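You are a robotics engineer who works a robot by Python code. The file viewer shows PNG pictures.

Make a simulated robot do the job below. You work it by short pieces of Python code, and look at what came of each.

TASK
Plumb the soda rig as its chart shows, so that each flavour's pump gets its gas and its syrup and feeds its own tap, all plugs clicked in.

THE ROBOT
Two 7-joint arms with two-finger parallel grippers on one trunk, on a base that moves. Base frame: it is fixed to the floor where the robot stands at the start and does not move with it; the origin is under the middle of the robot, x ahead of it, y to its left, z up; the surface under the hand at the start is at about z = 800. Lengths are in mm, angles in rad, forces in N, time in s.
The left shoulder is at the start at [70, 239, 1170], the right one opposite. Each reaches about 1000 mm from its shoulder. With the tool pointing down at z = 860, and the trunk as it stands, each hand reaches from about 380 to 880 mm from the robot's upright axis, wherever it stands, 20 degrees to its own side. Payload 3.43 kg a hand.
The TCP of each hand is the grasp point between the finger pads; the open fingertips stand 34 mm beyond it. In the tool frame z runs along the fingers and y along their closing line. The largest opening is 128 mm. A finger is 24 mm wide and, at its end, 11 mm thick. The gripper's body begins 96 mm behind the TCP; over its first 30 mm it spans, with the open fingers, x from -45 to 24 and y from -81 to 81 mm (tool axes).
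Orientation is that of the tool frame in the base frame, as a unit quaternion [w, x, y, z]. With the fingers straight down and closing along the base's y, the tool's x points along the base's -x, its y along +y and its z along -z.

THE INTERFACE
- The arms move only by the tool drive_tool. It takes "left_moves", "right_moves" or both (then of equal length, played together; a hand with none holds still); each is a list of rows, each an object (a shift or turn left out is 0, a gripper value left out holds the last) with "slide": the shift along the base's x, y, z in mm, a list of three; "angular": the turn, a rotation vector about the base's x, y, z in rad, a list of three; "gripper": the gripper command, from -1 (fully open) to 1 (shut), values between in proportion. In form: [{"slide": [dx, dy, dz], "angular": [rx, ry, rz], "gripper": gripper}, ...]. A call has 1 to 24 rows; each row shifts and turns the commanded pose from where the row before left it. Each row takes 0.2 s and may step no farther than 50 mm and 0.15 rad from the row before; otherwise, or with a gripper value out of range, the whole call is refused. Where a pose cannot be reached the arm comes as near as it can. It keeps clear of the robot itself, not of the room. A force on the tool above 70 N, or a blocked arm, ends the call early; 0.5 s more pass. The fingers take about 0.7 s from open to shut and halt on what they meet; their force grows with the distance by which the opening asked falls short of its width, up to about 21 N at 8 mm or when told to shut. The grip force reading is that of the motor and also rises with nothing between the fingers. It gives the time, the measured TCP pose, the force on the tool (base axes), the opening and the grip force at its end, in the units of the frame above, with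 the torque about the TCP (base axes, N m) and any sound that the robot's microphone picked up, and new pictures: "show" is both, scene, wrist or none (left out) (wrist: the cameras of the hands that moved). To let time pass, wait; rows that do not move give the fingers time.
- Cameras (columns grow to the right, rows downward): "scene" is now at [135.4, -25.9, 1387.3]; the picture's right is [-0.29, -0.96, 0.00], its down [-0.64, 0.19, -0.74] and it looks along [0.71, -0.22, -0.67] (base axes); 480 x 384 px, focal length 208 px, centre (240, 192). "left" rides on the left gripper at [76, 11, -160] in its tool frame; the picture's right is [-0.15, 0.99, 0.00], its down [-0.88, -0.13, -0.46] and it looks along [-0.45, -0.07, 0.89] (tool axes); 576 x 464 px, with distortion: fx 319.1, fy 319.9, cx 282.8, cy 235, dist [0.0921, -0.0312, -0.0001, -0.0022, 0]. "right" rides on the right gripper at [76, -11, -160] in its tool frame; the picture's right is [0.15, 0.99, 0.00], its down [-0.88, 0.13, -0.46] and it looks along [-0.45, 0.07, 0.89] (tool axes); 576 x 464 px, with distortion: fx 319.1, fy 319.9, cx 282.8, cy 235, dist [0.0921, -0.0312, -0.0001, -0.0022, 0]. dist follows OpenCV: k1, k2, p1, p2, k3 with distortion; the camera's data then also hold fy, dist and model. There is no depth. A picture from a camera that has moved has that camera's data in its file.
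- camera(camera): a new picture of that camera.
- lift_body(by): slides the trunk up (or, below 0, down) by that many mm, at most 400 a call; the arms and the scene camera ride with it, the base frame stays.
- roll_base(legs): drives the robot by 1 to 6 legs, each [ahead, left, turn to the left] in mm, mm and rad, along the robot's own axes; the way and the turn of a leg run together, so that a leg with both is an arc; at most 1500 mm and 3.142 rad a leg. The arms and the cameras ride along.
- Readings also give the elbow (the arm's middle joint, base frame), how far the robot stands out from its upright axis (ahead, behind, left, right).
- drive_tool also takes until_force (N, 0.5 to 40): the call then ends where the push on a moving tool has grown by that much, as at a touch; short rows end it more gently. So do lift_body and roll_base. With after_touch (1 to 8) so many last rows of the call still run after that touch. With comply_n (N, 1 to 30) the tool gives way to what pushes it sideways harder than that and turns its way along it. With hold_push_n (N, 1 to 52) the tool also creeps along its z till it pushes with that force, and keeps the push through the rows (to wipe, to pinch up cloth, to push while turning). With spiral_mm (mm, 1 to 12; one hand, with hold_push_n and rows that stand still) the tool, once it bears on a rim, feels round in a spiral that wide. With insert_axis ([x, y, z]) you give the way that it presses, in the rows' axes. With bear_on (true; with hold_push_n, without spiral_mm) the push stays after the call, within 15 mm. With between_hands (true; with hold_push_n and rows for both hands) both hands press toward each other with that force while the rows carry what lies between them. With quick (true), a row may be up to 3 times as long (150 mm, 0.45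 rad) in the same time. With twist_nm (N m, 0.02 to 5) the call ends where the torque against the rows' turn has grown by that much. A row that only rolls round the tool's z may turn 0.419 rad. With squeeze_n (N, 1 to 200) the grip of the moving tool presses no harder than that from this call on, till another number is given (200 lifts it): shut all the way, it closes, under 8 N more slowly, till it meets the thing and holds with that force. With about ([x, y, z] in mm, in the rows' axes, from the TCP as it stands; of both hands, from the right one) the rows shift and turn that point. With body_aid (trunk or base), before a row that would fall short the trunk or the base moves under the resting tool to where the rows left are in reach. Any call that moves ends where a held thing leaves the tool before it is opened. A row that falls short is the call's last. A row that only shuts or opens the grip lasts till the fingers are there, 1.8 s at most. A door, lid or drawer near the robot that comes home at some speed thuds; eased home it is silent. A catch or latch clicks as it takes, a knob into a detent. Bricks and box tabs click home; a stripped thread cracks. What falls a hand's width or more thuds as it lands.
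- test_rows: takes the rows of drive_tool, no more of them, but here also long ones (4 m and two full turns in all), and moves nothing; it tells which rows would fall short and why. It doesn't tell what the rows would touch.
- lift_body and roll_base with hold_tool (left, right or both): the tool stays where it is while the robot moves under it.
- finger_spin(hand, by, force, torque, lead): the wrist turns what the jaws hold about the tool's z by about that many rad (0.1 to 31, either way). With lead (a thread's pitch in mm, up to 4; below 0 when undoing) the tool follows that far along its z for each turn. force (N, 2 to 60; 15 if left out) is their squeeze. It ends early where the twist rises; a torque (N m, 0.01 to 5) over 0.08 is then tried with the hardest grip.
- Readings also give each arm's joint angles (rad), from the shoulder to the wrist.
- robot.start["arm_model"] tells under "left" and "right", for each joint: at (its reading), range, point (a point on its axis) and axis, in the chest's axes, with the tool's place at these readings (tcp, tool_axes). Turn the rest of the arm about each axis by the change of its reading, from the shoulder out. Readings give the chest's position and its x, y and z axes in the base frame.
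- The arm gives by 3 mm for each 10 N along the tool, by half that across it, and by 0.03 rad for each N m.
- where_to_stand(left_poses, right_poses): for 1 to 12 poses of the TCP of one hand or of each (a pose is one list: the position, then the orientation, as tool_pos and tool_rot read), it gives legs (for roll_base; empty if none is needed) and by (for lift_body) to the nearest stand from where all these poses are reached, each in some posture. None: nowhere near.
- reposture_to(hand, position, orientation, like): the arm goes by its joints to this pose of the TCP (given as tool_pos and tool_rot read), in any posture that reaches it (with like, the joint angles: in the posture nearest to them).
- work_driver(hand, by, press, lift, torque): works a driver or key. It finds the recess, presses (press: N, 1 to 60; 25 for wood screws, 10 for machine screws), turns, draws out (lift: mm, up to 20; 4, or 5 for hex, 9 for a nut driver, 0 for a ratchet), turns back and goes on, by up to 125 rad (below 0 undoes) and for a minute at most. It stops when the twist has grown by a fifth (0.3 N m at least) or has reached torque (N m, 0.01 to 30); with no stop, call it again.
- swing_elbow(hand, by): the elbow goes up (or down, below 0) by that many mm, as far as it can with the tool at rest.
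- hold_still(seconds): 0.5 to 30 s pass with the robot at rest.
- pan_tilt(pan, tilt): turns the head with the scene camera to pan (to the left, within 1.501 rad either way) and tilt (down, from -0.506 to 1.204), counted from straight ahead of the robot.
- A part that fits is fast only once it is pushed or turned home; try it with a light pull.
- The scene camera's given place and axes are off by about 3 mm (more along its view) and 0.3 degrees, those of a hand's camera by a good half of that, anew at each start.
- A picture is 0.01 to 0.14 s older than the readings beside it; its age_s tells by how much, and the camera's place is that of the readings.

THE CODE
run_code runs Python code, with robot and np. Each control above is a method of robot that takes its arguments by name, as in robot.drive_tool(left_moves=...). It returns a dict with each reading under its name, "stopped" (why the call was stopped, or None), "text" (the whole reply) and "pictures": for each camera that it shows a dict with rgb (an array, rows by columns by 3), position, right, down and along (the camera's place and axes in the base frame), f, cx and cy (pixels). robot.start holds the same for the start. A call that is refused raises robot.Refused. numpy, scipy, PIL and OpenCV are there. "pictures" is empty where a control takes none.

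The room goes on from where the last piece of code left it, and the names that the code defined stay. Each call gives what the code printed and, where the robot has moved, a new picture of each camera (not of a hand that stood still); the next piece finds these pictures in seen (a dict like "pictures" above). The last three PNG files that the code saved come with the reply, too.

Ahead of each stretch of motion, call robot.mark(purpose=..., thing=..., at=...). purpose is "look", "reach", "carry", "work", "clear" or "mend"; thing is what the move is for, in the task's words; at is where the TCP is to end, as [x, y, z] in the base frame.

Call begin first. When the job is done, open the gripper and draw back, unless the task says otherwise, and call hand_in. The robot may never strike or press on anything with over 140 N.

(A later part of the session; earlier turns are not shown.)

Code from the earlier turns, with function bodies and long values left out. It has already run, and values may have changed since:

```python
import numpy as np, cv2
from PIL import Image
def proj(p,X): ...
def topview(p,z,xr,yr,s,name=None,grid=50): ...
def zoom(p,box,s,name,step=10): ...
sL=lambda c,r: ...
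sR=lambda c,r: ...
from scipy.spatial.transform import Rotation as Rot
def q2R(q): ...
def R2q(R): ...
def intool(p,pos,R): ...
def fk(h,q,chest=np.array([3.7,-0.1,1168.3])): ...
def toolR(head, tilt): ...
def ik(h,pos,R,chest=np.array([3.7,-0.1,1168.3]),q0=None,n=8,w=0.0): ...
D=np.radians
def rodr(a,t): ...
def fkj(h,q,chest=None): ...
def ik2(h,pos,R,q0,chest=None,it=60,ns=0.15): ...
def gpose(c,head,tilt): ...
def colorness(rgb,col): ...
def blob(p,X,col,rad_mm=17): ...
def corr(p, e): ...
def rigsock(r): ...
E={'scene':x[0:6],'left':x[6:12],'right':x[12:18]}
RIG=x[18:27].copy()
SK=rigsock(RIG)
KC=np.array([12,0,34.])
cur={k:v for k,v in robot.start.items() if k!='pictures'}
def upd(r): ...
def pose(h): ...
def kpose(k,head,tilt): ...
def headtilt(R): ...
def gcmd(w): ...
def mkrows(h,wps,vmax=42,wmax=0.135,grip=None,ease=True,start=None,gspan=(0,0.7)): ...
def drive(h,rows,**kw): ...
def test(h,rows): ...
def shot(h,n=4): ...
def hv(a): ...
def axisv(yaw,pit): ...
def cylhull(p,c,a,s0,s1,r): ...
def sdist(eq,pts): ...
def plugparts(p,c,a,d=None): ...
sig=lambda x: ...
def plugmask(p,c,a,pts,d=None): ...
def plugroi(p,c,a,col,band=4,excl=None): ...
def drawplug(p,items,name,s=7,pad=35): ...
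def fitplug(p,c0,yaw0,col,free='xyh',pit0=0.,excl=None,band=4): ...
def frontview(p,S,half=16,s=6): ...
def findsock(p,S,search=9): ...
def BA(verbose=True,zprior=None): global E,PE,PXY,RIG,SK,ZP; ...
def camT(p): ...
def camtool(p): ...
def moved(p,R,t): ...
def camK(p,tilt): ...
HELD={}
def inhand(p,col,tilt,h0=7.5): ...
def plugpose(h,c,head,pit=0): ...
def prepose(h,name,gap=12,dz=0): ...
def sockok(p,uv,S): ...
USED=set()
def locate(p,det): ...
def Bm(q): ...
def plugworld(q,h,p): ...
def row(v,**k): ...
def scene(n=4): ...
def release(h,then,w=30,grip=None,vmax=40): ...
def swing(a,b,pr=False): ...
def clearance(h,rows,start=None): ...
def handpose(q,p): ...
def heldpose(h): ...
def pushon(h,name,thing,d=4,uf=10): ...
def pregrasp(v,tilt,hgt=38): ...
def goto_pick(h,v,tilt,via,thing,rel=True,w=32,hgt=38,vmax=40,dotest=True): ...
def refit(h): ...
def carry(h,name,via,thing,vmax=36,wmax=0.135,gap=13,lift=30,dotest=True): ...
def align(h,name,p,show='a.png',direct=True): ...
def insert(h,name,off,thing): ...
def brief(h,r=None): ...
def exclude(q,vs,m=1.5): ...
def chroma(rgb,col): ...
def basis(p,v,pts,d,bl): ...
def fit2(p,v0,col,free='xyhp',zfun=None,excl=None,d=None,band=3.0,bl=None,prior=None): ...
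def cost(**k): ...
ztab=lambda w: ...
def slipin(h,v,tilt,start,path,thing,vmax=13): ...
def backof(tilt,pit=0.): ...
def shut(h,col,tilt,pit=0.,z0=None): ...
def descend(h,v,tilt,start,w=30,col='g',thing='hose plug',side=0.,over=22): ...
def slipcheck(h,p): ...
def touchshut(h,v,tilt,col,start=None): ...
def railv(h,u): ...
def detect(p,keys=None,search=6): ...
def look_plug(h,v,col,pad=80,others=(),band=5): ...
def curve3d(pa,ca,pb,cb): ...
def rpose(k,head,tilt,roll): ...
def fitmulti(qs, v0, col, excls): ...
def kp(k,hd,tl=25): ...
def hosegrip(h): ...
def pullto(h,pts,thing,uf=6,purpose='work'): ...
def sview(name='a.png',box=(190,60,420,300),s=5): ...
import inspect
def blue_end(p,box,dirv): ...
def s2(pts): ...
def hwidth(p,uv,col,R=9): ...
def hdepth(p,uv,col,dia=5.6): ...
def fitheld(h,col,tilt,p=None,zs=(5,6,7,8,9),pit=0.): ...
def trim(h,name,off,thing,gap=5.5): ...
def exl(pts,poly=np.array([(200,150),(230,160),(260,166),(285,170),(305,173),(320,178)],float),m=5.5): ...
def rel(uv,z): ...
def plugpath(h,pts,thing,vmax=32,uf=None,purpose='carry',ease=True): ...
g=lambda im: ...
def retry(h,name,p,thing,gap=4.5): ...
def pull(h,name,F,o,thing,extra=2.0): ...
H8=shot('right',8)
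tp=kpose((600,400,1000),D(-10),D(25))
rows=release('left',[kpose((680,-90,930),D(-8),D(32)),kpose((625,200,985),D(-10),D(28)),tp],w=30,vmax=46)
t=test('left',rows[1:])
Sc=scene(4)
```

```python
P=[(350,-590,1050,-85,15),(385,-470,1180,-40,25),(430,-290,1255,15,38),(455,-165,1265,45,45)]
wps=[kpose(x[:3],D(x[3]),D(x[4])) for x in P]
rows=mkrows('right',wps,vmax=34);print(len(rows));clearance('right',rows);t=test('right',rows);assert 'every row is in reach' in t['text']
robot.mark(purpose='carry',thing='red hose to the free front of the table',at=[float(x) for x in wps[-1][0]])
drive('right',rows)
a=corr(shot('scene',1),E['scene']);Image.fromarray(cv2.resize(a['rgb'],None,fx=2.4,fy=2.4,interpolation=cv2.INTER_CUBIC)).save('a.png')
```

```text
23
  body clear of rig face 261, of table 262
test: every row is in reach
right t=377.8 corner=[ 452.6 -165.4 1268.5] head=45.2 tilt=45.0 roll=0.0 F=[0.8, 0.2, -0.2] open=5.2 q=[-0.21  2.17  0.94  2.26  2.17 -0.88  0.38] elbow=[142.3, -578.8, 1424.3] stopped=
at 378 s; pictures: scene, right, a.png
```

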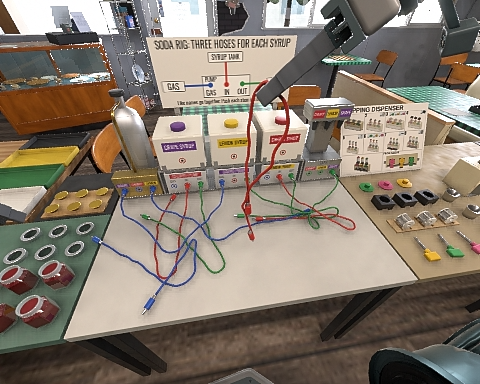

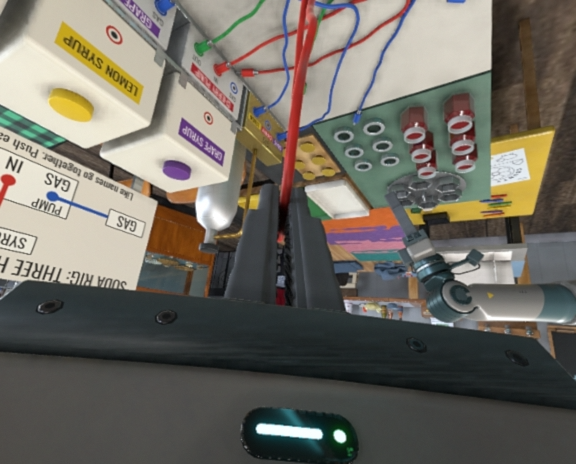

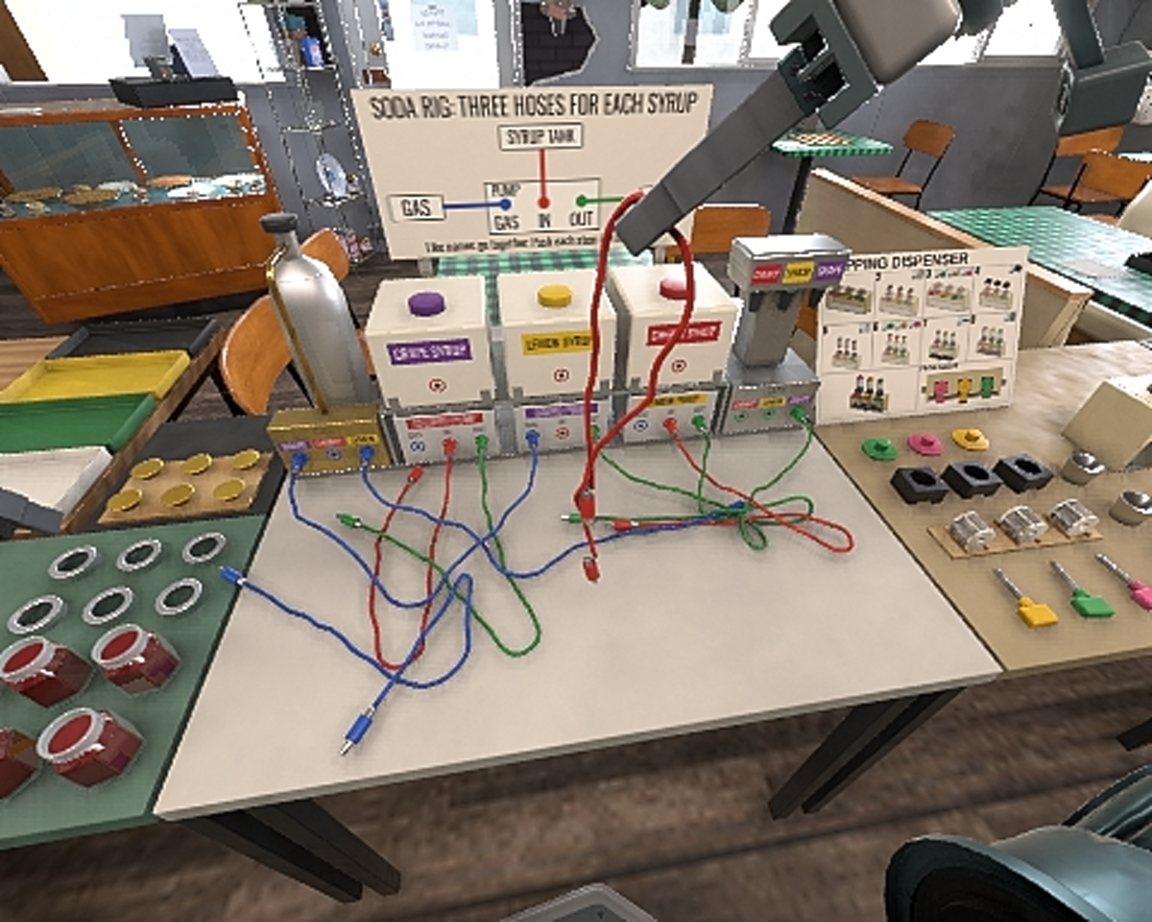

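```python
P=[(402,-128,1200,32,40),(408,-136,1168,28,37),(462,-200,1075,15,30),(448,-290,965,6,19),(398,-418,822,0,8)]
wps=[kpose(x[:3],D(x[3]),D(x[4])) for x in P]
rows=mkrows('right',wps,vmax=30);print(len(rows));clearance('right',rows);t=test('right',rows);assert 'every row is in reach' in t['text']
robot.mark(purpose='carry',thing='red hose to the free front of the table',at=[float(x) for x in wps[-1][0]])
drive('right',rows)
Sc=scene(4);topview(Sc,803,(230,900),(-700,420),1.1,'b.png');
```

```text
22
  body clear of rig face 287, of table 149
test: right hand would fall short: row 5, 6, 11, 13, 16, 19 (row 5: joint 4 at its end (1 is at the shoulder); short by 31.0 mm and 0.07 rad; another posture of the arm reaches the last pose; with body_aid the robot looks for a place from which the rows are in reach)
Traceback (most recent call last):
  File "code129", line 3, in <module>
    rows=mkrows('right',wps,vmax=30);print(len(rows));clearance('right',rows);t=test('right',rows);assert 'every row is in reach' in t['text']
                                                                                                          ^^^^^^^^^^^^^^^^^^^^^^^^^^^^^^^^^^^^
AssertionError
at 380 s; pictures: scene
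```

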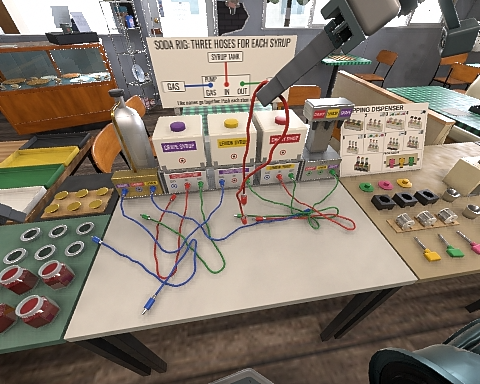

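```python
for P in ([(410,-128,1200,35,20),(415,-136,1168,32,16),(465,-200,1075,18,12),(450,-290,965,8,8),(400,-418,822,0,5)],
          [(425,-128,1200,45,26),(428,-136,1168,42,22),(475,-200,1075,25,16),(455,-290,965,10,10),(400,-418,822,0,6)]):
    wps=[kpose(x[:3],D(x[3]),D(x[4])) for x in P]
    rows=mkrows('right',wps,vmax=30);print(len(rows));t=test('right',rows)
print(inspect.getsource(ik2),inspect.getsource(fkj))
```

```text
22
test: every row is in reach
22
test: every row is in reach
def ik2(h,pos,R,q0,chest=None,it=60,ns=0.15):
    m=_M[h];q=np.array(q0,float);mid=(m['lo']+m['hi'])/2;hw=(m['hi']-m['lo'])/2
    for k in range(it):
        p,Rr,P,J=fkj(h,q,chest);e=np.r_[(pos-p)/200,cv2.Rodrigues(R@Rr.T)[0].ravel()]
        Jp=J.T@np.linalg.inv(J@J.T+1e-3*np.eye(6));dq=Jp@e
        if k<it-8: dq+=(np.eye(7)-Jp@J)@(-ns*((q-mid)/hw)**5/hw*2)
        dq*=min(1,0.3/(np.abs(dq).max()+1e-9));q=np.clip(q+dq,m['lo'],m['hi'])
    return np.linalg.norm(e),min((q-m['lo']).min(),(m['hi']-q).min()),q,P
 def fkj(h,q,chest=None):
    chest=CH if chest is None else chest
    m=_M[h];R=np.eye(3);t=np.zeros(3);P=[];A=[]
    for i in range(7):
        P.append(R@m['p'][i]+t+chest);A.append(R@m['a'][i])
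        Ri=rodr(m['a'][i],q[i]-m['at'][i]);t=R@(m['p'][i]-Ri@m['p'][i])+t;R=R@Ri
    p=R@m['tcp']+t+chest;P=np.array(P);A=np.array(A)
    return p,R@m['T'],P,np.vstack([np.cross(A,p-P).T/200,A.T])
at 383 s; pictures: scene
```

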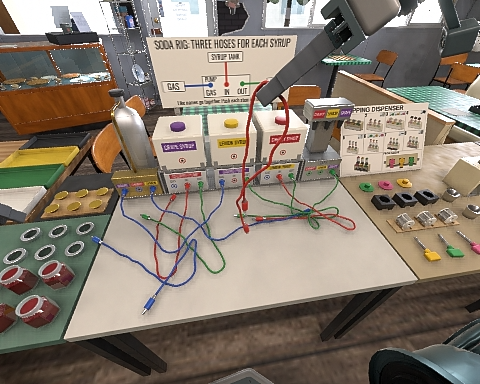

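```python
robot.mark(purpose='carry',thing='red hose to the free front of the table',at=[float(x) for x in wps[-1][0]])
drive('right',rows)
Sc=scene(4);topview(Sc,803,(230,900),(-700,420),1.1,'b.png');
```

```text
right t=388.2 corner=[ 402.  -415.5  820. ] head=-0.1 tilt=6.2 roll=-0.2 F=[-0.6, 0.9, 0.0] open=5.2 q=[-0.71  1.95  0.23  2.35  1.3  -0.96  1.06] elbow=[201.3, -637.8, 1273.4] stopped=
at 388 s; pictures: scene, right, b.png
```

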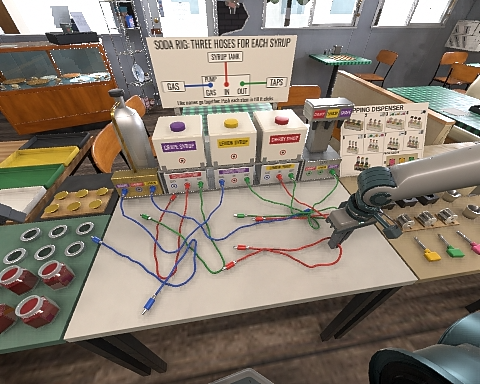

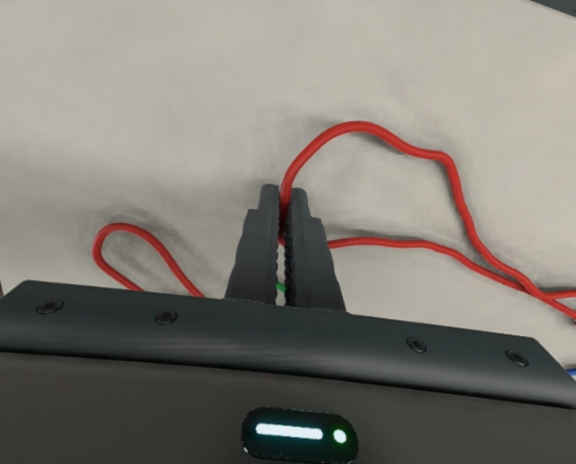

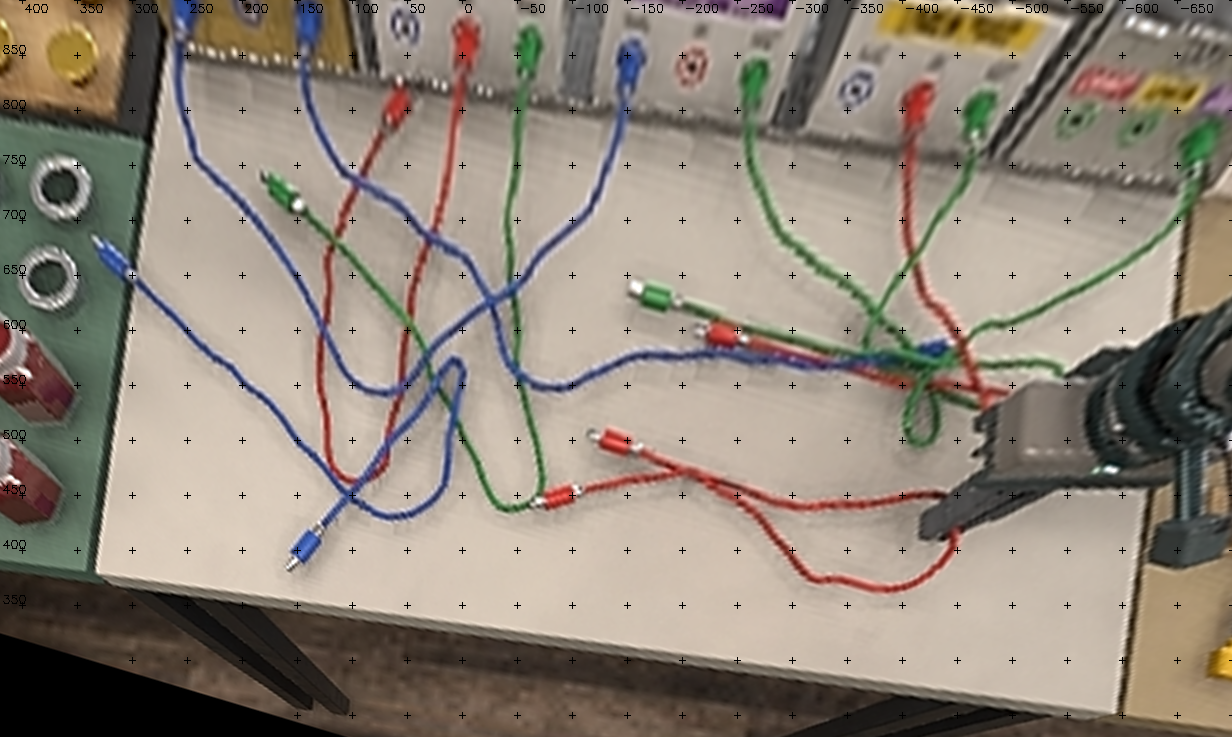

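```python
p,R=pose('right');qc=np.array(cur['right_joint angles'])
up=kpose((402,-420,930),0,D(6));e,m,qa,_=ik2('right',*up,qc,ns=0.0);print(e,m,qa.round(2))
for tgt in [((545,-400,930),40,6),((520,-400,960),20,6)]:
    tp=kpose(tgt[0],D(tgt[1]),D(tgt[2]));e,m,qb,_=ik2('right',*tp,[1.7,1.07,-1.72,2.04,1.54,-1.5,0.4]);print(e,m,qb.round(2))
    for u in np.linspace(0,1,6):
        pp,RR,P_,_=fkj('right',qa+(qb-qa)*u);print('  ',(pp+RR@KC).round(0),'elbow',P_[3].round(0),'tool z',RR[:,2].round(2))
```

```text
6.355287432313019e-16 0.16627837174288462 [-0.32  1.94  0.18  2.35  1.64 -1.15  0.87]
1.2710574864626038e-15 0.512875433734608 [ 1.67  1.17 -1.62  1.93  1.62 -1.49  0.06]
   [ 402. -420.  930.] elbow [ 150. -635. 1312.] tool z [ 0.1  -0.   -0.99]
   [ 402. -468.  922.] elbow [  95. -658. 1258.] tool z [ 0.14  0.05 -0.99]
   [ 416. -470.  898.] elbow [  90. -667. 1191.] tool z [ 0.14  0.15 -0.98]
   [ 451. -442.  882.] elbow [ 133. -662. 1143.] tool z [ 0.12  0.22 -0.97]
   [ 497. -410.  890.] elbow [ 202. -646. 1140.] tool z [ 0.09  0.2  -0.97]
   [ 545. -400.  930.] elbow [ 267. -619. 1189.] tool z [ 0.08  0.07 -0.99]
5.684341886080802e-16 0.4590216012965693 [ 1.76  1.2  -1.64  2.01  1.63 -1.55  0.46]
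   [ 402. -420.  930.] elbow [ 150. -635. 1312.] tool z [ 0.1  -0.   -0.99]
   [ 398. -465.  927.] elbow [  93. -657. 1261.] tool z [ 0.14  0.05 -0.99]
   [ 409. -465.  910.] elbow [  86. -667. 1197.] tool z [ 0.15  0.14 -0.98]
   [ 439. -437.  901.] elbow [ 127. -664. 1152.] tool z [ 0.13  0.2  -0.97]
   [ 480. -407.  916.] elbow [ 192. -650. 1151.] tool z [ 0.1   0.18 -0.98]
   [ 520. -400.  960.] elbow [ 250. -627. 1202.] tool z [ 0.1   0.04 -0.99]
at 388 s; pictures: none, as the robot has not moved
```

```python
def quat(R): x,y,z,w=Rot.from_matrix(R).as_quat();return [float(w),float(x),float(y),float(z)]
robot.mark(purpose='clear',thing='red hose',at=[float(x) for x in up[0]])
drive('right',[{'gripper':gcmd(24)}]);drive('right',mkrows('right',[kpose((402,-420,945),0,D(6))],grip=34))
tp=kpose((580,-395,925),D(48),D(4));e,m,qb,_=ik2('right',*tp,[1.7,1.07,-1.72,2.04,1.54,-1.5,0.1]);print(e,m,qb.round(2))
robot.mark(purpose='reach',thing='green hose plug for the lemon tap',at=[float(x) for x in tp[0]])
r=upd(robot.reposture_to(hand='right',position=[float(x) for x in tp[0]],orientation=quat(tp[1]),like=[float(x) for x in qb]));brief('right',r)
H9=shot('right',8);zoom(H9,(130,0,450,240),4,'a.png',20)
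Sc=scene(4);topview(Sc,803,(230,900),(-700,420),1.1,'b.png');
```

```text
right t=388.7 corner=[ 400.9 -417.4  820.1] head=-0.1 tilt=6.2 roll=-0.2 F=[-0.3, 0.0, -0.1] open=24.2 q=[-0.71  1.95  0.23  2.34  1.3  -0.96  1.06] elbow=[201.3, -637.8, 1273.4] stopped=
right t=390.2 corner=[ 400.2 -421.1  944.2] head=0.0 tilt=6.0 roll=0.1 F=[0.2, 0.6, -0.3] open=33.8 q=[-0.26  1.92  0.2   2.35  1.67 -1.21  0.86] elbow=[138.1, -639.7, 1306.6] stopped=
1.1368683772161603e-15 0.5049884542483523 [ 1.68  1.07 -1.66  1.8   1.64 -1.5  -0.11]
right t=396.1 corner=[ 580.4 -396.   925.4] head=48.0 tilt=4.2 roll=-0.2 F=[0.1, -0.4, 0.1] open=33.8 q=[ 1.62  1.08 -1.57  1.82  1.61 -1.54 -0.1 ] elbow=[298.3, -599.3, 1183.8] stopped=
at 396 s; pictures: scene, right, a.png, b.png
```

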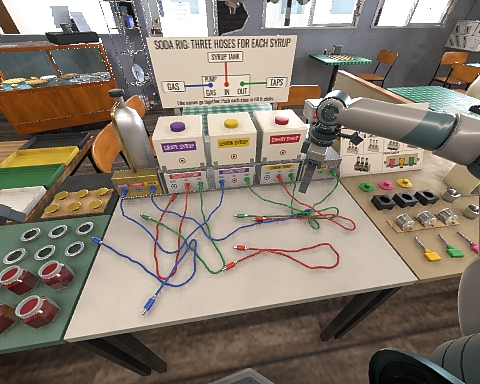

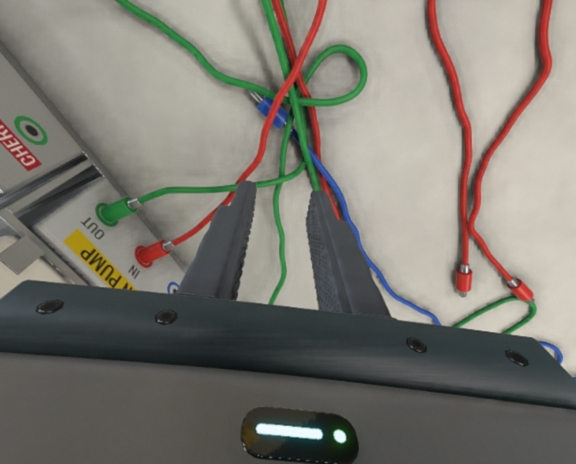

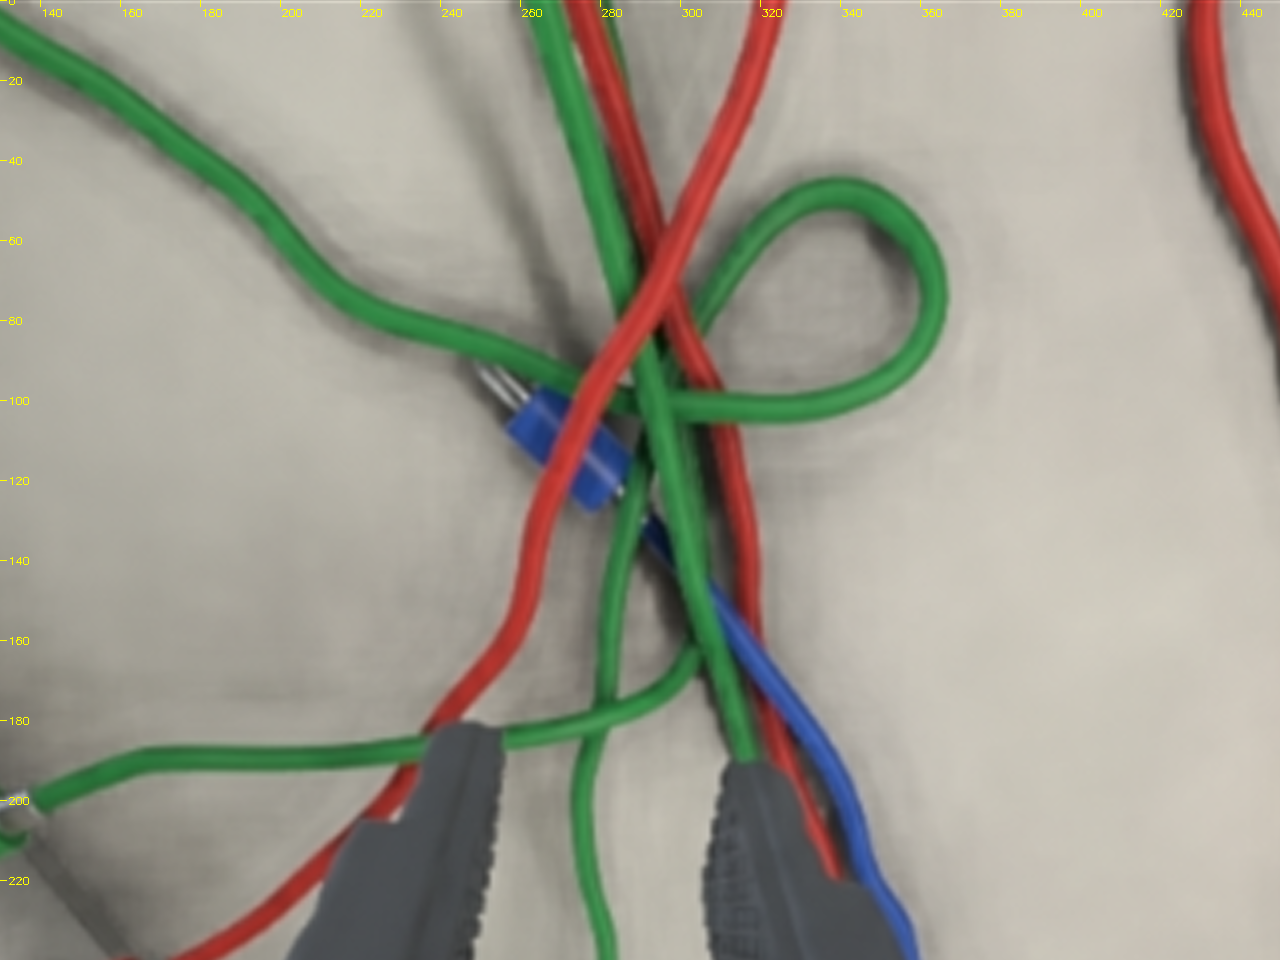

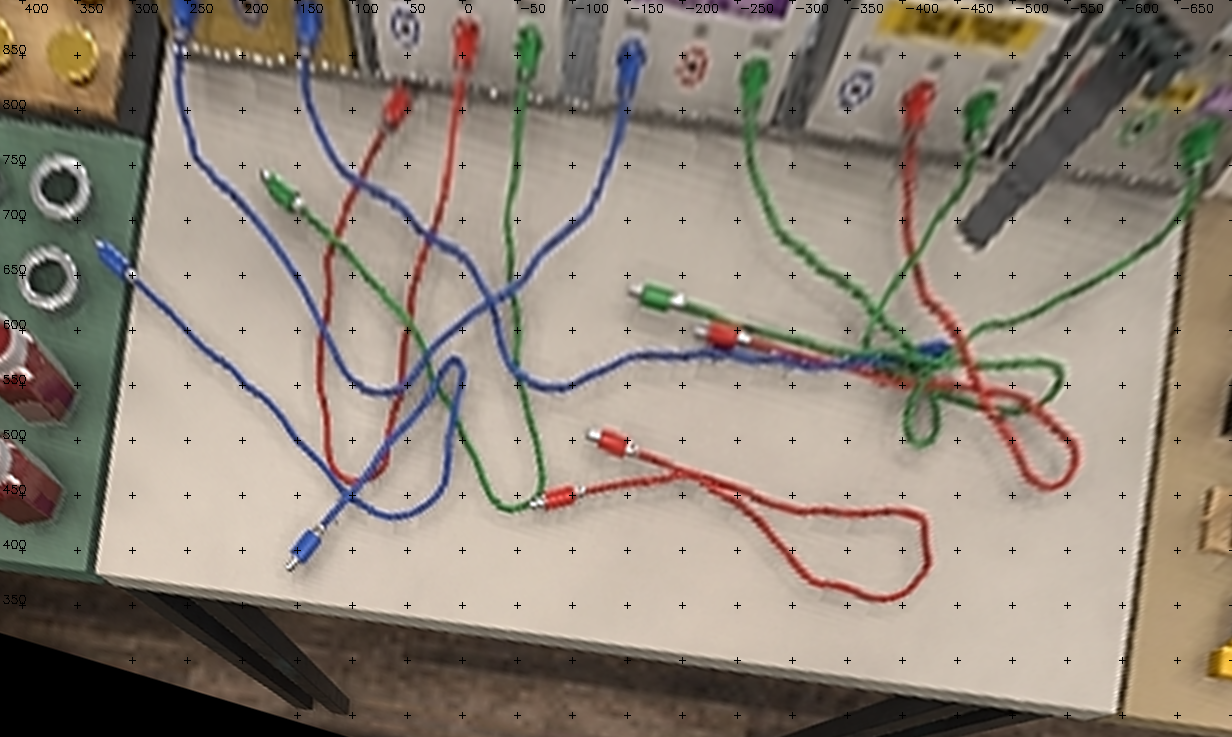

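```python
v=np.array([628,-175,807.9,D(73),0.]);T=D(30)
r=goto_pick('right',v,T,[(595,-290,900,62,18)],'green hose plug for the lemon tap',rel=False,w=28,hgt=40)
vb,e,hp,q=look_plug('right',v,'g')
```

```text
8 rows
  body clear of rig face 81, of table 147
test: every row is in reach
right t=398.4 corner=[ 621.3 -183.9  840.7] head=73.0 tilt=29.8 roll=0.1 F=[-0.3, -0.9, 0.3] open=28.6 q=[ 1.38  0.9  -1.53  1.83  1.62 -1.   -0.41] elbow=[355.9, -554.8, 1113.6] stopped=
  sockets {'grape_in': [0.0, -0.0]} shift [ 0.1 -0.3  0. ]
  plug [ 625.  -176.8  808.9] heading, pitch [75.6  4.9] fit 0.071
at 398 s; pictures: scene, right, b.png
```

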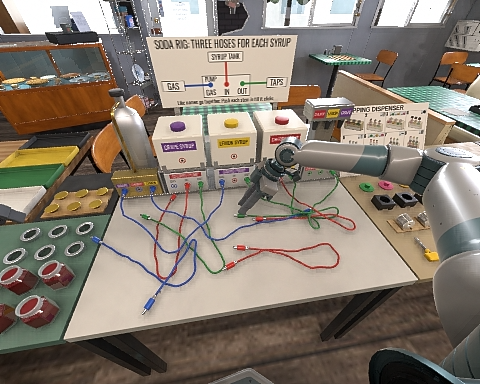

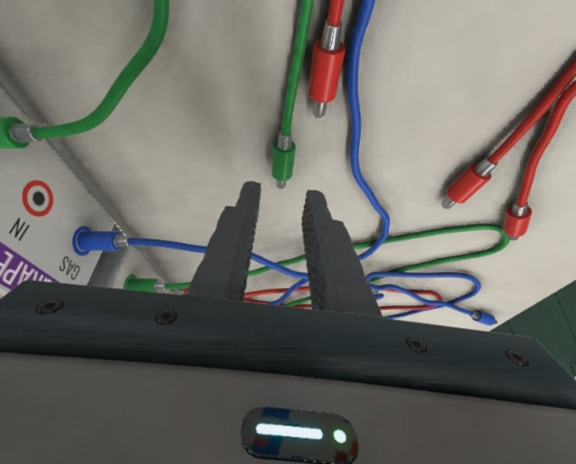

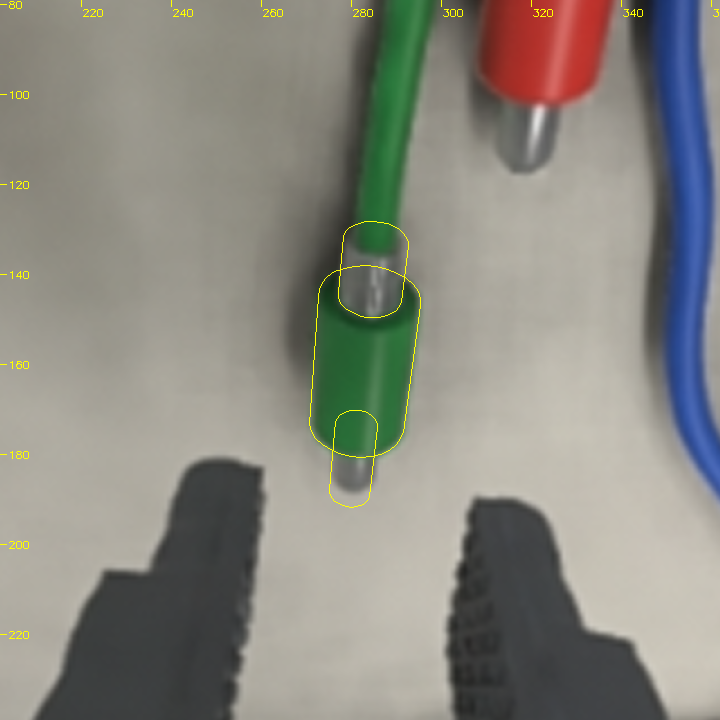

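```python
vb[4]=0
ok=descend('right',vb,T,hp,w=28,col='g',thing='green hose plug for the lemon tap');print(ok)
```

```text
body clear of rig face 81, of table 110
right t=399.6 corner=[ 624.8 -189.2  804.1] head=75.6 tilt=29.8 roll=0.2 F=[-0.2, -0.1, 0.3] open=28.6 q=[ 1.31  0.88 -1.54  1.77  1.63 -0.98 -0.52] elbow=[358.0, -550.4, 1095.4] stopped=
right t=401.6 corner=[ 625.4 -191.8  799.9] head=75.4 tilt=29.7 roll=0.2 F=[-0.1, 0.2, 0.0] open=28.6 q=[ 1.31  0.88 -1.53  1.76  1.62 -0.97 -0.52] elbow=[358.7, -548.6, 1094.8] stopped=
   extra {'a touch in row 4; it went on from row 5': ''}
right t=402.1 corner=[ 625.4 -191.3  800. ] head=75.6 tilt=29.7 roll=0.1 F=[-0.4, 0.8, 0.1] open=14.8 q=[ 1.31  0.88 -1.53  1.76  1.62 -0.98 -0.52] elbow=[358.7, -548.6, 1094.8] stopped=
in hand (from corner): [12.44  0.61  7.7 ] pitch 0.0 fit 0.129 | free [12.2  0.6  7.7] [-0.4  6. ] 0.094
True
at 402 s; pictures: scene, right, a.png
```

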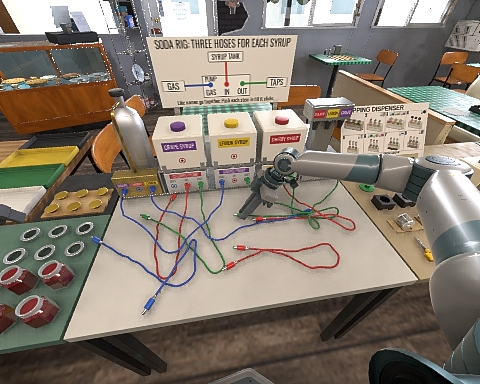

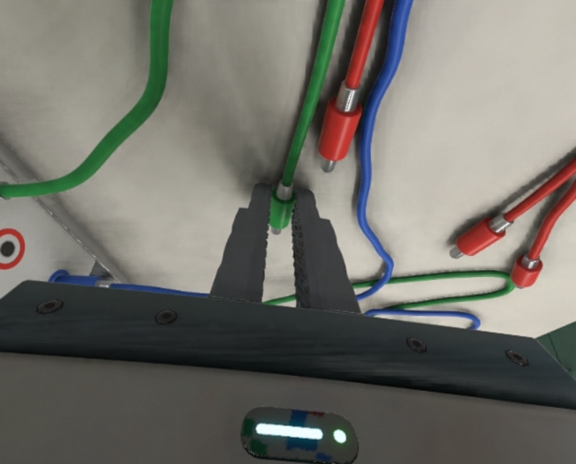

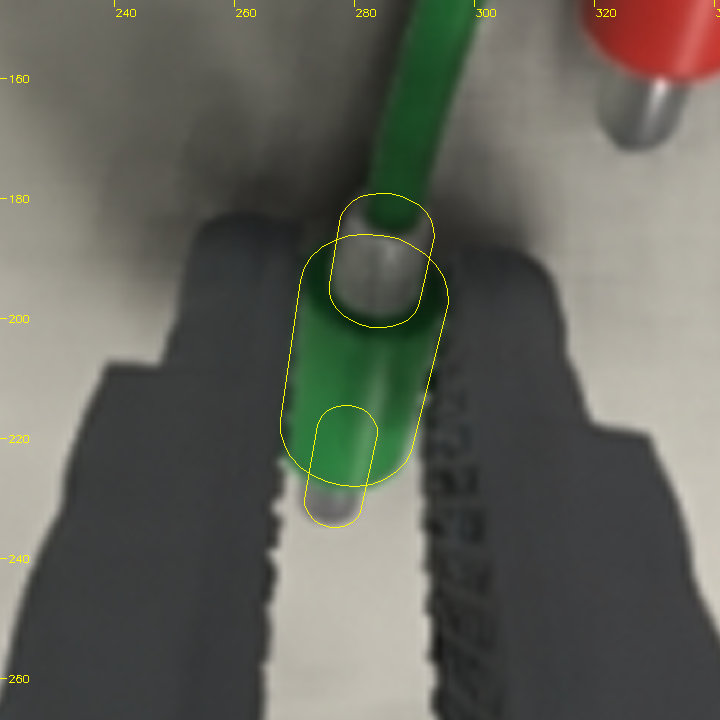

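```python
def setpitch(h,deg,z=None):
    H=HELD[h];ck=camK(H['pic'],H['tilt']);pit=D(deg);z=z or ztab([0,0,0,0,pit])-800.2
    v,e=fit2(ck,[H['v'][0],0,z,0,pit],H['col'],free='xy',band=1.5);v[1]*=0.6;H['v']=v;print('  held',v[:3].round(1),deg,round(e,3))
setpitch('right',3)
pA,off,det=carry('right','tap_lemon',[(605,-260,940,55),(590,-400,1010,25),(620,-520,950,2),(660,-556,870,-7)],'green hose plug to the lemon tap',vmax=28,lift=40)
Sc=scene(4);topview(Sc,803,(230,900),(-700,420),1.1,'b.png');
```

```text
held [11.3  0.4  8.3] 3 0.103
23 rows
  body clear of rig face 61, of table 120
test: every row is in reach
right t=407.2 corner=[ 680.6 -560.7  841.2] head=-7.8 tilt=27.1 roll=0.4 F=[1.0, 0.6, 0.0] open=14.7 q=[ 1.42  1.23 -1.58  1.58  1.26 -1.    0.59] elbow=[237.6, -630.1, 1143.1] stopped=
  in hand now [12.2  0.1  8.3] [-1.4  6.6] was [12.2  0.6  7.7] [-0.4  6. ] fit 0.14
  sockets {} shift [0. 0. 0.]
  sockets {'tap_lemon': [0.0, -0.0]} shift [ 0.6 -0.1  0. ]
  tap_lemon: gap 13.1, need left -1.4, up 0.4; plug yaw 0.2 pitch 0.3
at 408 s; pictures: scene, right, c.png, a.png, b.png
```

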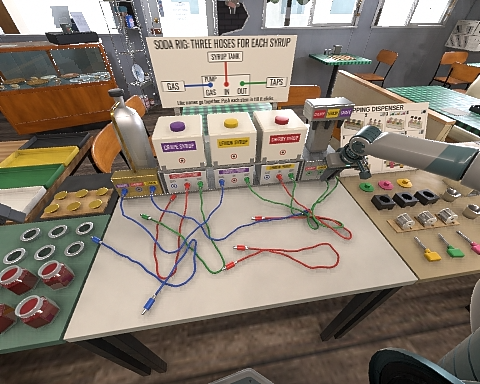

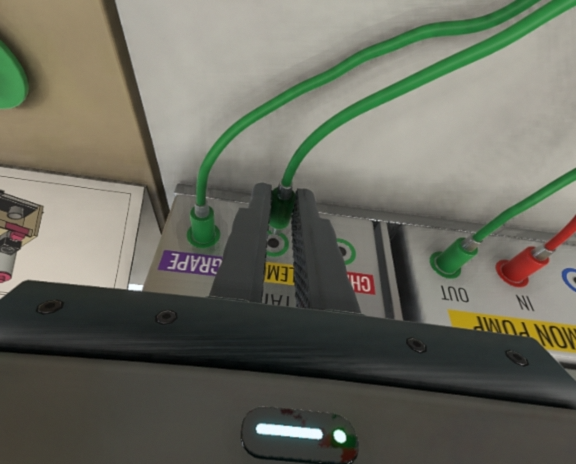

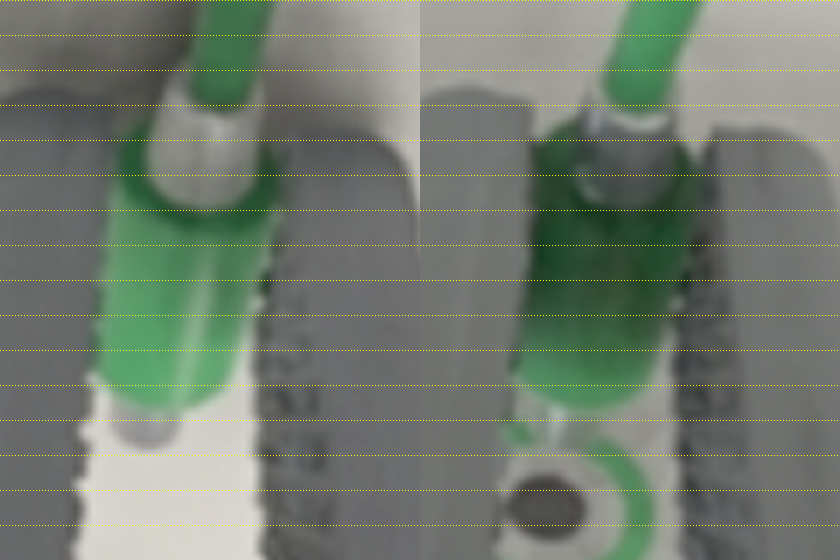

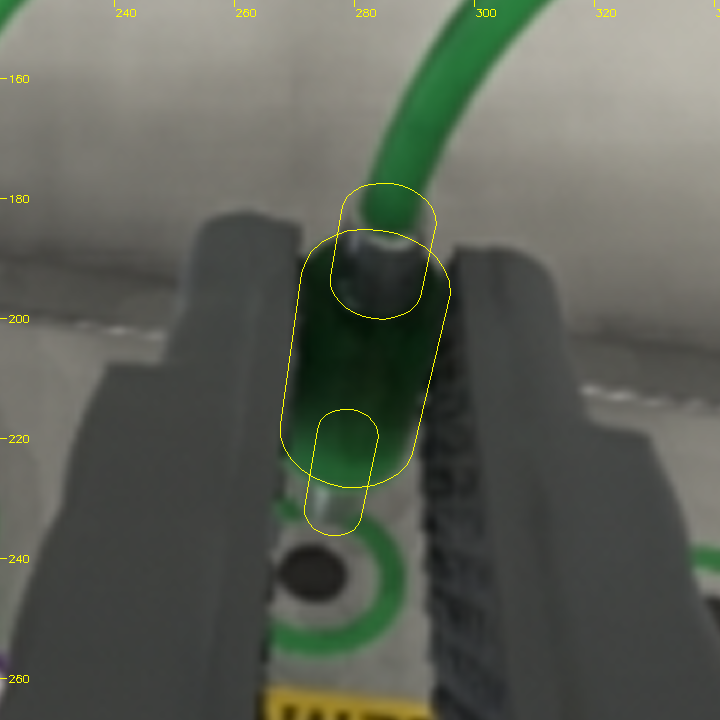

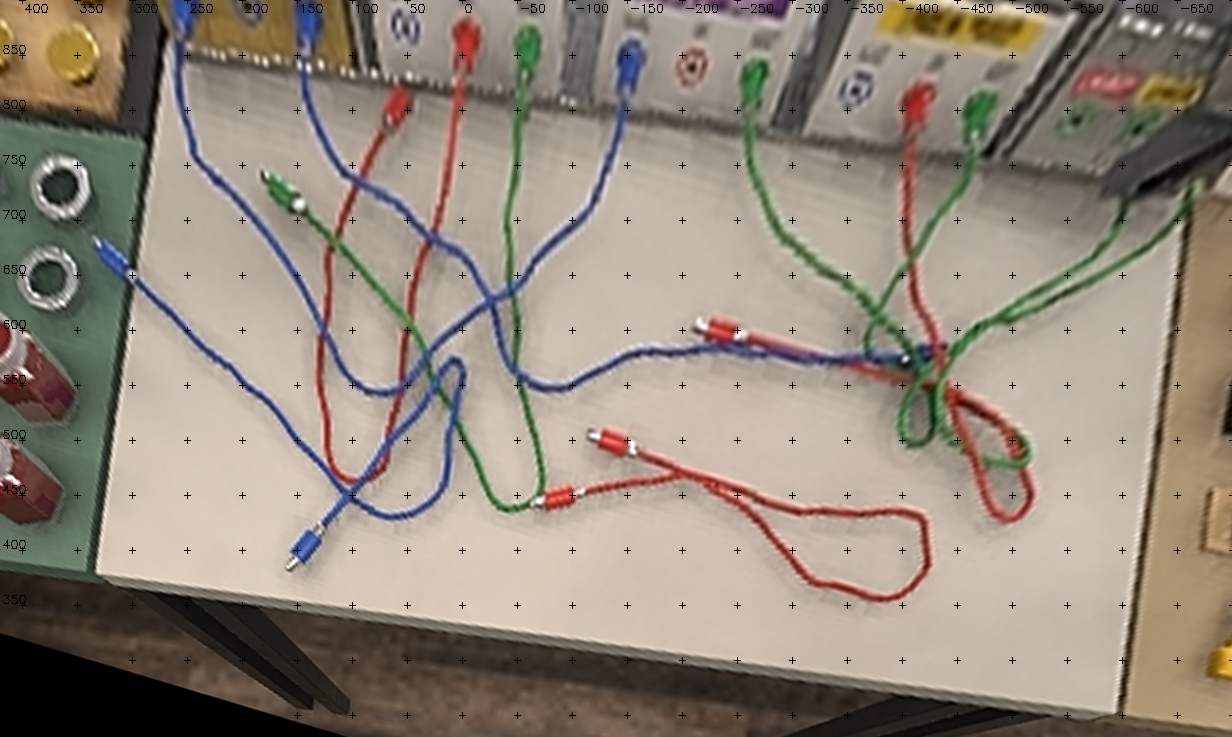

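```python
off=trim('right','tap_lemon',off,'green hose plug to the lemon tap')
if np.hypot(off[1],off[2])<2.5: print(insert('right','tap_lemon',off,'green plug into the LEMON tap socket'),USED)
```

```text
right t=408.6 corner=[ 687.5 -561.5  840.8] head=-7.8 tilt=27.1 roll=0.4 F=[-0.4, 1.7, 0.3] open=14.7 q=[ 1.42  1.21 -1.58  1.56  1.27 -1.    0.57] elbow=[249.2, -629.5, 1139.0] stopped=
  sockets {'tap_lemon': [-0.1, -0.1]} shift [-1.1 -2.2 -0. ]
  tap_lemon: gap 6.8, need left -0.5, up -1.0; plug yaw 0.2 pitch 0.2
right t=411.5 corner=[ 705.9 -564.3  841.5] head=-7.6 tilt=26.4 roll=0.3 F=[-3.6, 1.4, 3.5] open=14.7 q=[ 1.41  1.17 -1.56  1.47  1.3  -1.02  0.51] elbow=[264.7, -618.6, 1137.0] stopped=stopped in row 10 (right hand): the force on the tool changed by as much as was asked; the
   extra {'heard': 'snap'}
  sockets {'tap_cherry': [-0.0, -0.0]} shift [-0.  -0.3 -0. ]
  tap_lemon: gap -13.1, need left 0.1, up -0.8; plug yaw 0.4 pitch -0.5
  heard snap push 3.8
NOT SEATED?
False {'grape_gas', 'cherry_in', 'cherry_out', 'lemon_out', 'lemon_in', 'grape_out', 'gas_grape', 'tap_grape', 'gas_lemon'}
at 412 s; pictures: scene, right, a.png
```

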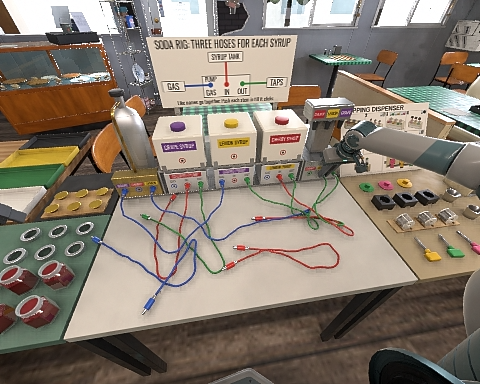

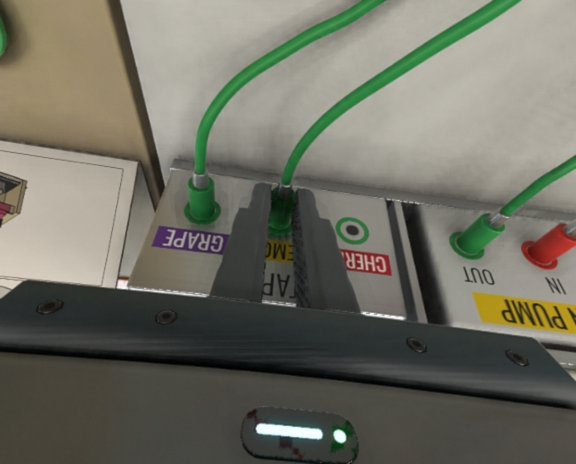

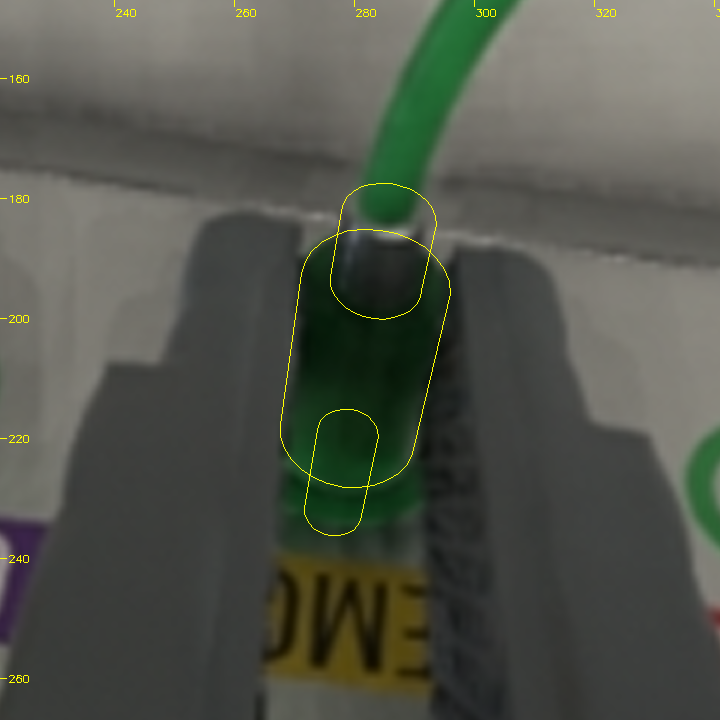

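```python
print(pull('right','tap_lemon',3.8,np.array([-13.1,0,0]),'green plug in the LEMON tap socket'),USED)
COL=lambda k:'b' if 'gas' in k else 'r' if(k.endswith('_in') or 'tank' in k) else 'g'
def seat(p,keys=None,name='c.png'):
    q=locate(p,detect(p));n=hv(RIG[2]);ims=[]
    for k in keys or sorted(USED):
        uv=proj(q,SK[k]-n*12.5);u0=proj(q,SK[k])
        if not(25<uv[0]<550 and 25<uv[1]<285) or (SK[k]-q['position'])@q['along']<50: continue
        it=[]
        for d in(12.5,):
            im=drawplug(q,[(SK[k]-n*d,n)],None,s=5,pad=36);t=np.linspace(0,2*np.pi,60);V=hv(RIG[2]+np.pi/2)
            cv2.putText(im,k,(4,350),0,0.6,(255,255,255),2);ims.append(im)
    if ims:
        while len(ims)%3: ims.append(ims[0]*0)
        Image.fromarray(np.vstack([np.hstack(ims[i:i+3]) for i in range(0,len(ims),3)])).save(name)
seat(shot('right',6))
```

```text
right t=412.4 corner=[ 706.4 -564.8  841.4] head=-7.3 tilt=27.2 roll=0.2 F=[2.2, 2.7, 0.5] open=14.7 q=[ 1.41  1.18 -1.56  1.48  1.29 -1.    0.52] elbow=[259.4, -622.1, 1142.2] stopped=
  sockets {'tap_cherry': [-0.1, 0.0]} shift [-1.   0.1  0.2]
  tap_lemon: gap -13.0, need left 0.0, up -0.9; plug yaw 0.5 pitch 0.4
  pull 1.8 N, moved out 0.1 heard None force stop False
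True {'grape_gas', 'cherry_in', 'tap_lemon', 'cherry_out', 'lemon_out', 'lemon_in', 'grape_out', 'gas_grape', 'tap_grape', 'gas_lemon'}
  sockets {'tap_cherry': [-0.1, 0.0]} shift [-1.   0.1  0.2]
at 412 s; pictures: scene, a.png, c.png
```

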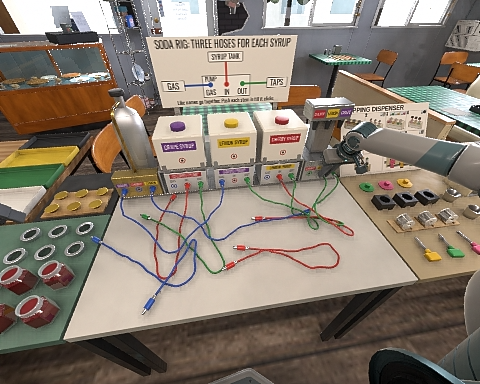

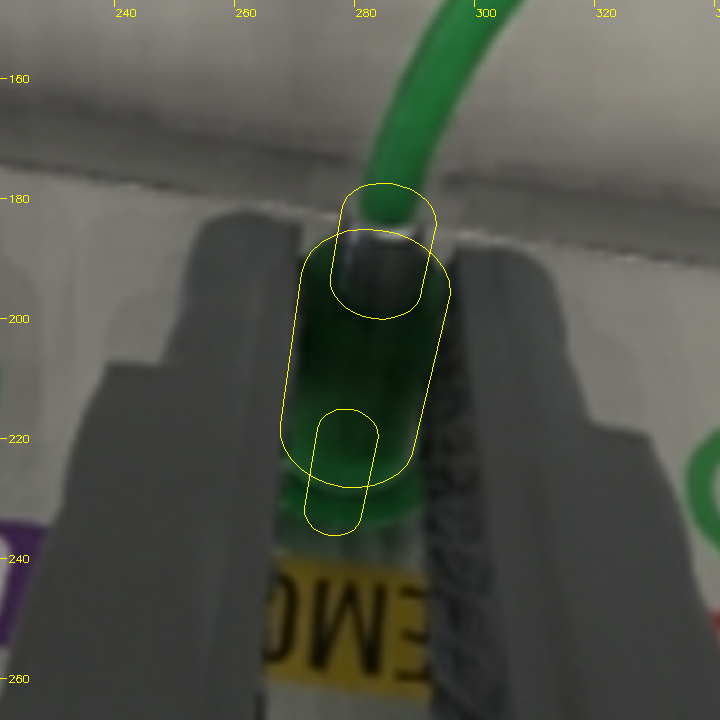

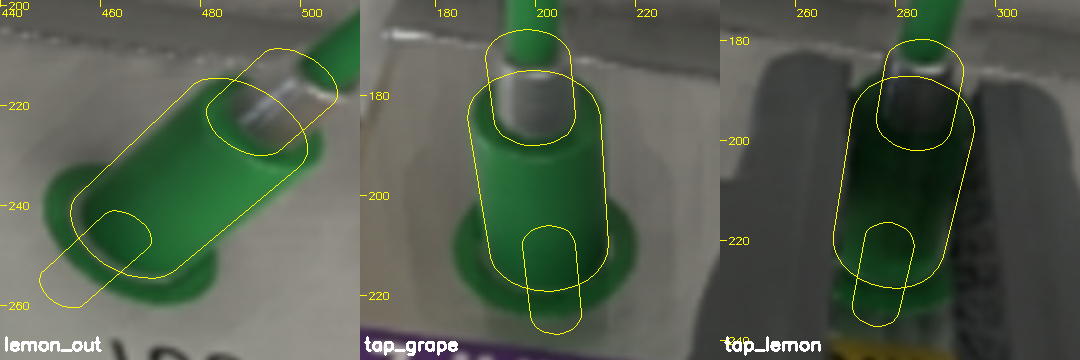

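```python
ok=pull('right','tap_lemon',0,np.array([-13.0,0,0]),'green plug in the LEMON tap socket',extra=1.6)
if ok:
    tp=kpose((590,-385,905),D(-20),D(4))
    rows=release('right',[kpose((630,-500,915),D(-12),D(18)),tp],w=32,grip=36)
    clearance('right',rows[1:]);t=test('right',rows[1:]);assert 'every row is in reach' in t['text']
    robot.mark(purpose='clear',thing='green plug in the LEMON tap socket',at=[float(x) for x in pose('right')[0]+[-12,2,33]])
    drive('right',rows[:1])
    robot.mark(purpose='reach',thing='blue hose plug for lemon pump GAS',at=[float(x) for x in tp[0]])
    drive('right',rows[1:])
    H10=shot('right',8);zoom(H10,(110,0,430,240),4,'a.png',20)
    Sc=scene(4);topview(Sc,803,(230,900),(-700,420),1.1,'b.png');
```

```text
right t=412.9 corner=[ 706.4 -564.8  841.3] head=-7.4 tilt=27.6 roll=0.3 F=[5.2, 1.8, -1.0] open=14.7 q=[ 1.41  1.18 -1.56  1.49  1.28 -1.    0.53] elbow=[261.5, -622.2, 1137.5] stopped=
  sockets {'tap_cherry': [0.0, -0.0]} shift [ 0.3 -0.1 -0.1]
  tap_lemon: gap -13.3, need left -0.1, up -0.7; plug yaw 0.6 pitch 0.6
  pull 4.9 N, moved out -0.3 heard None force stop False
  body clear of rig face 39, of table 168
test: every row is in reach
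right t=414.3 corner=[ 706.4 -564.9  840.9] head=-7.4 tilt=27.5 roll=0.3 F=[-0.2, -0.4, 0.6] open=31.8 q=[ 1.41  1.18 -1.56  1.48  1.29 -1.    0.52] elbow=[265.7, -623.8, 1137.4] stopped=
right t=416.5 corner=[ 585.8 -386.6  902.5] head=-20.2 tilt=3.7 roll=-0.4 F=[0.1, 0.1, 0.6] open=36.0 q=[ 1.56  1.04 -1.54  1.82  1.51 -1.57  1.12] elbow=[315.3, -592.8, 1172.1] stopped=
at 416 s; pictures: scene, right, a.png, b.png
```

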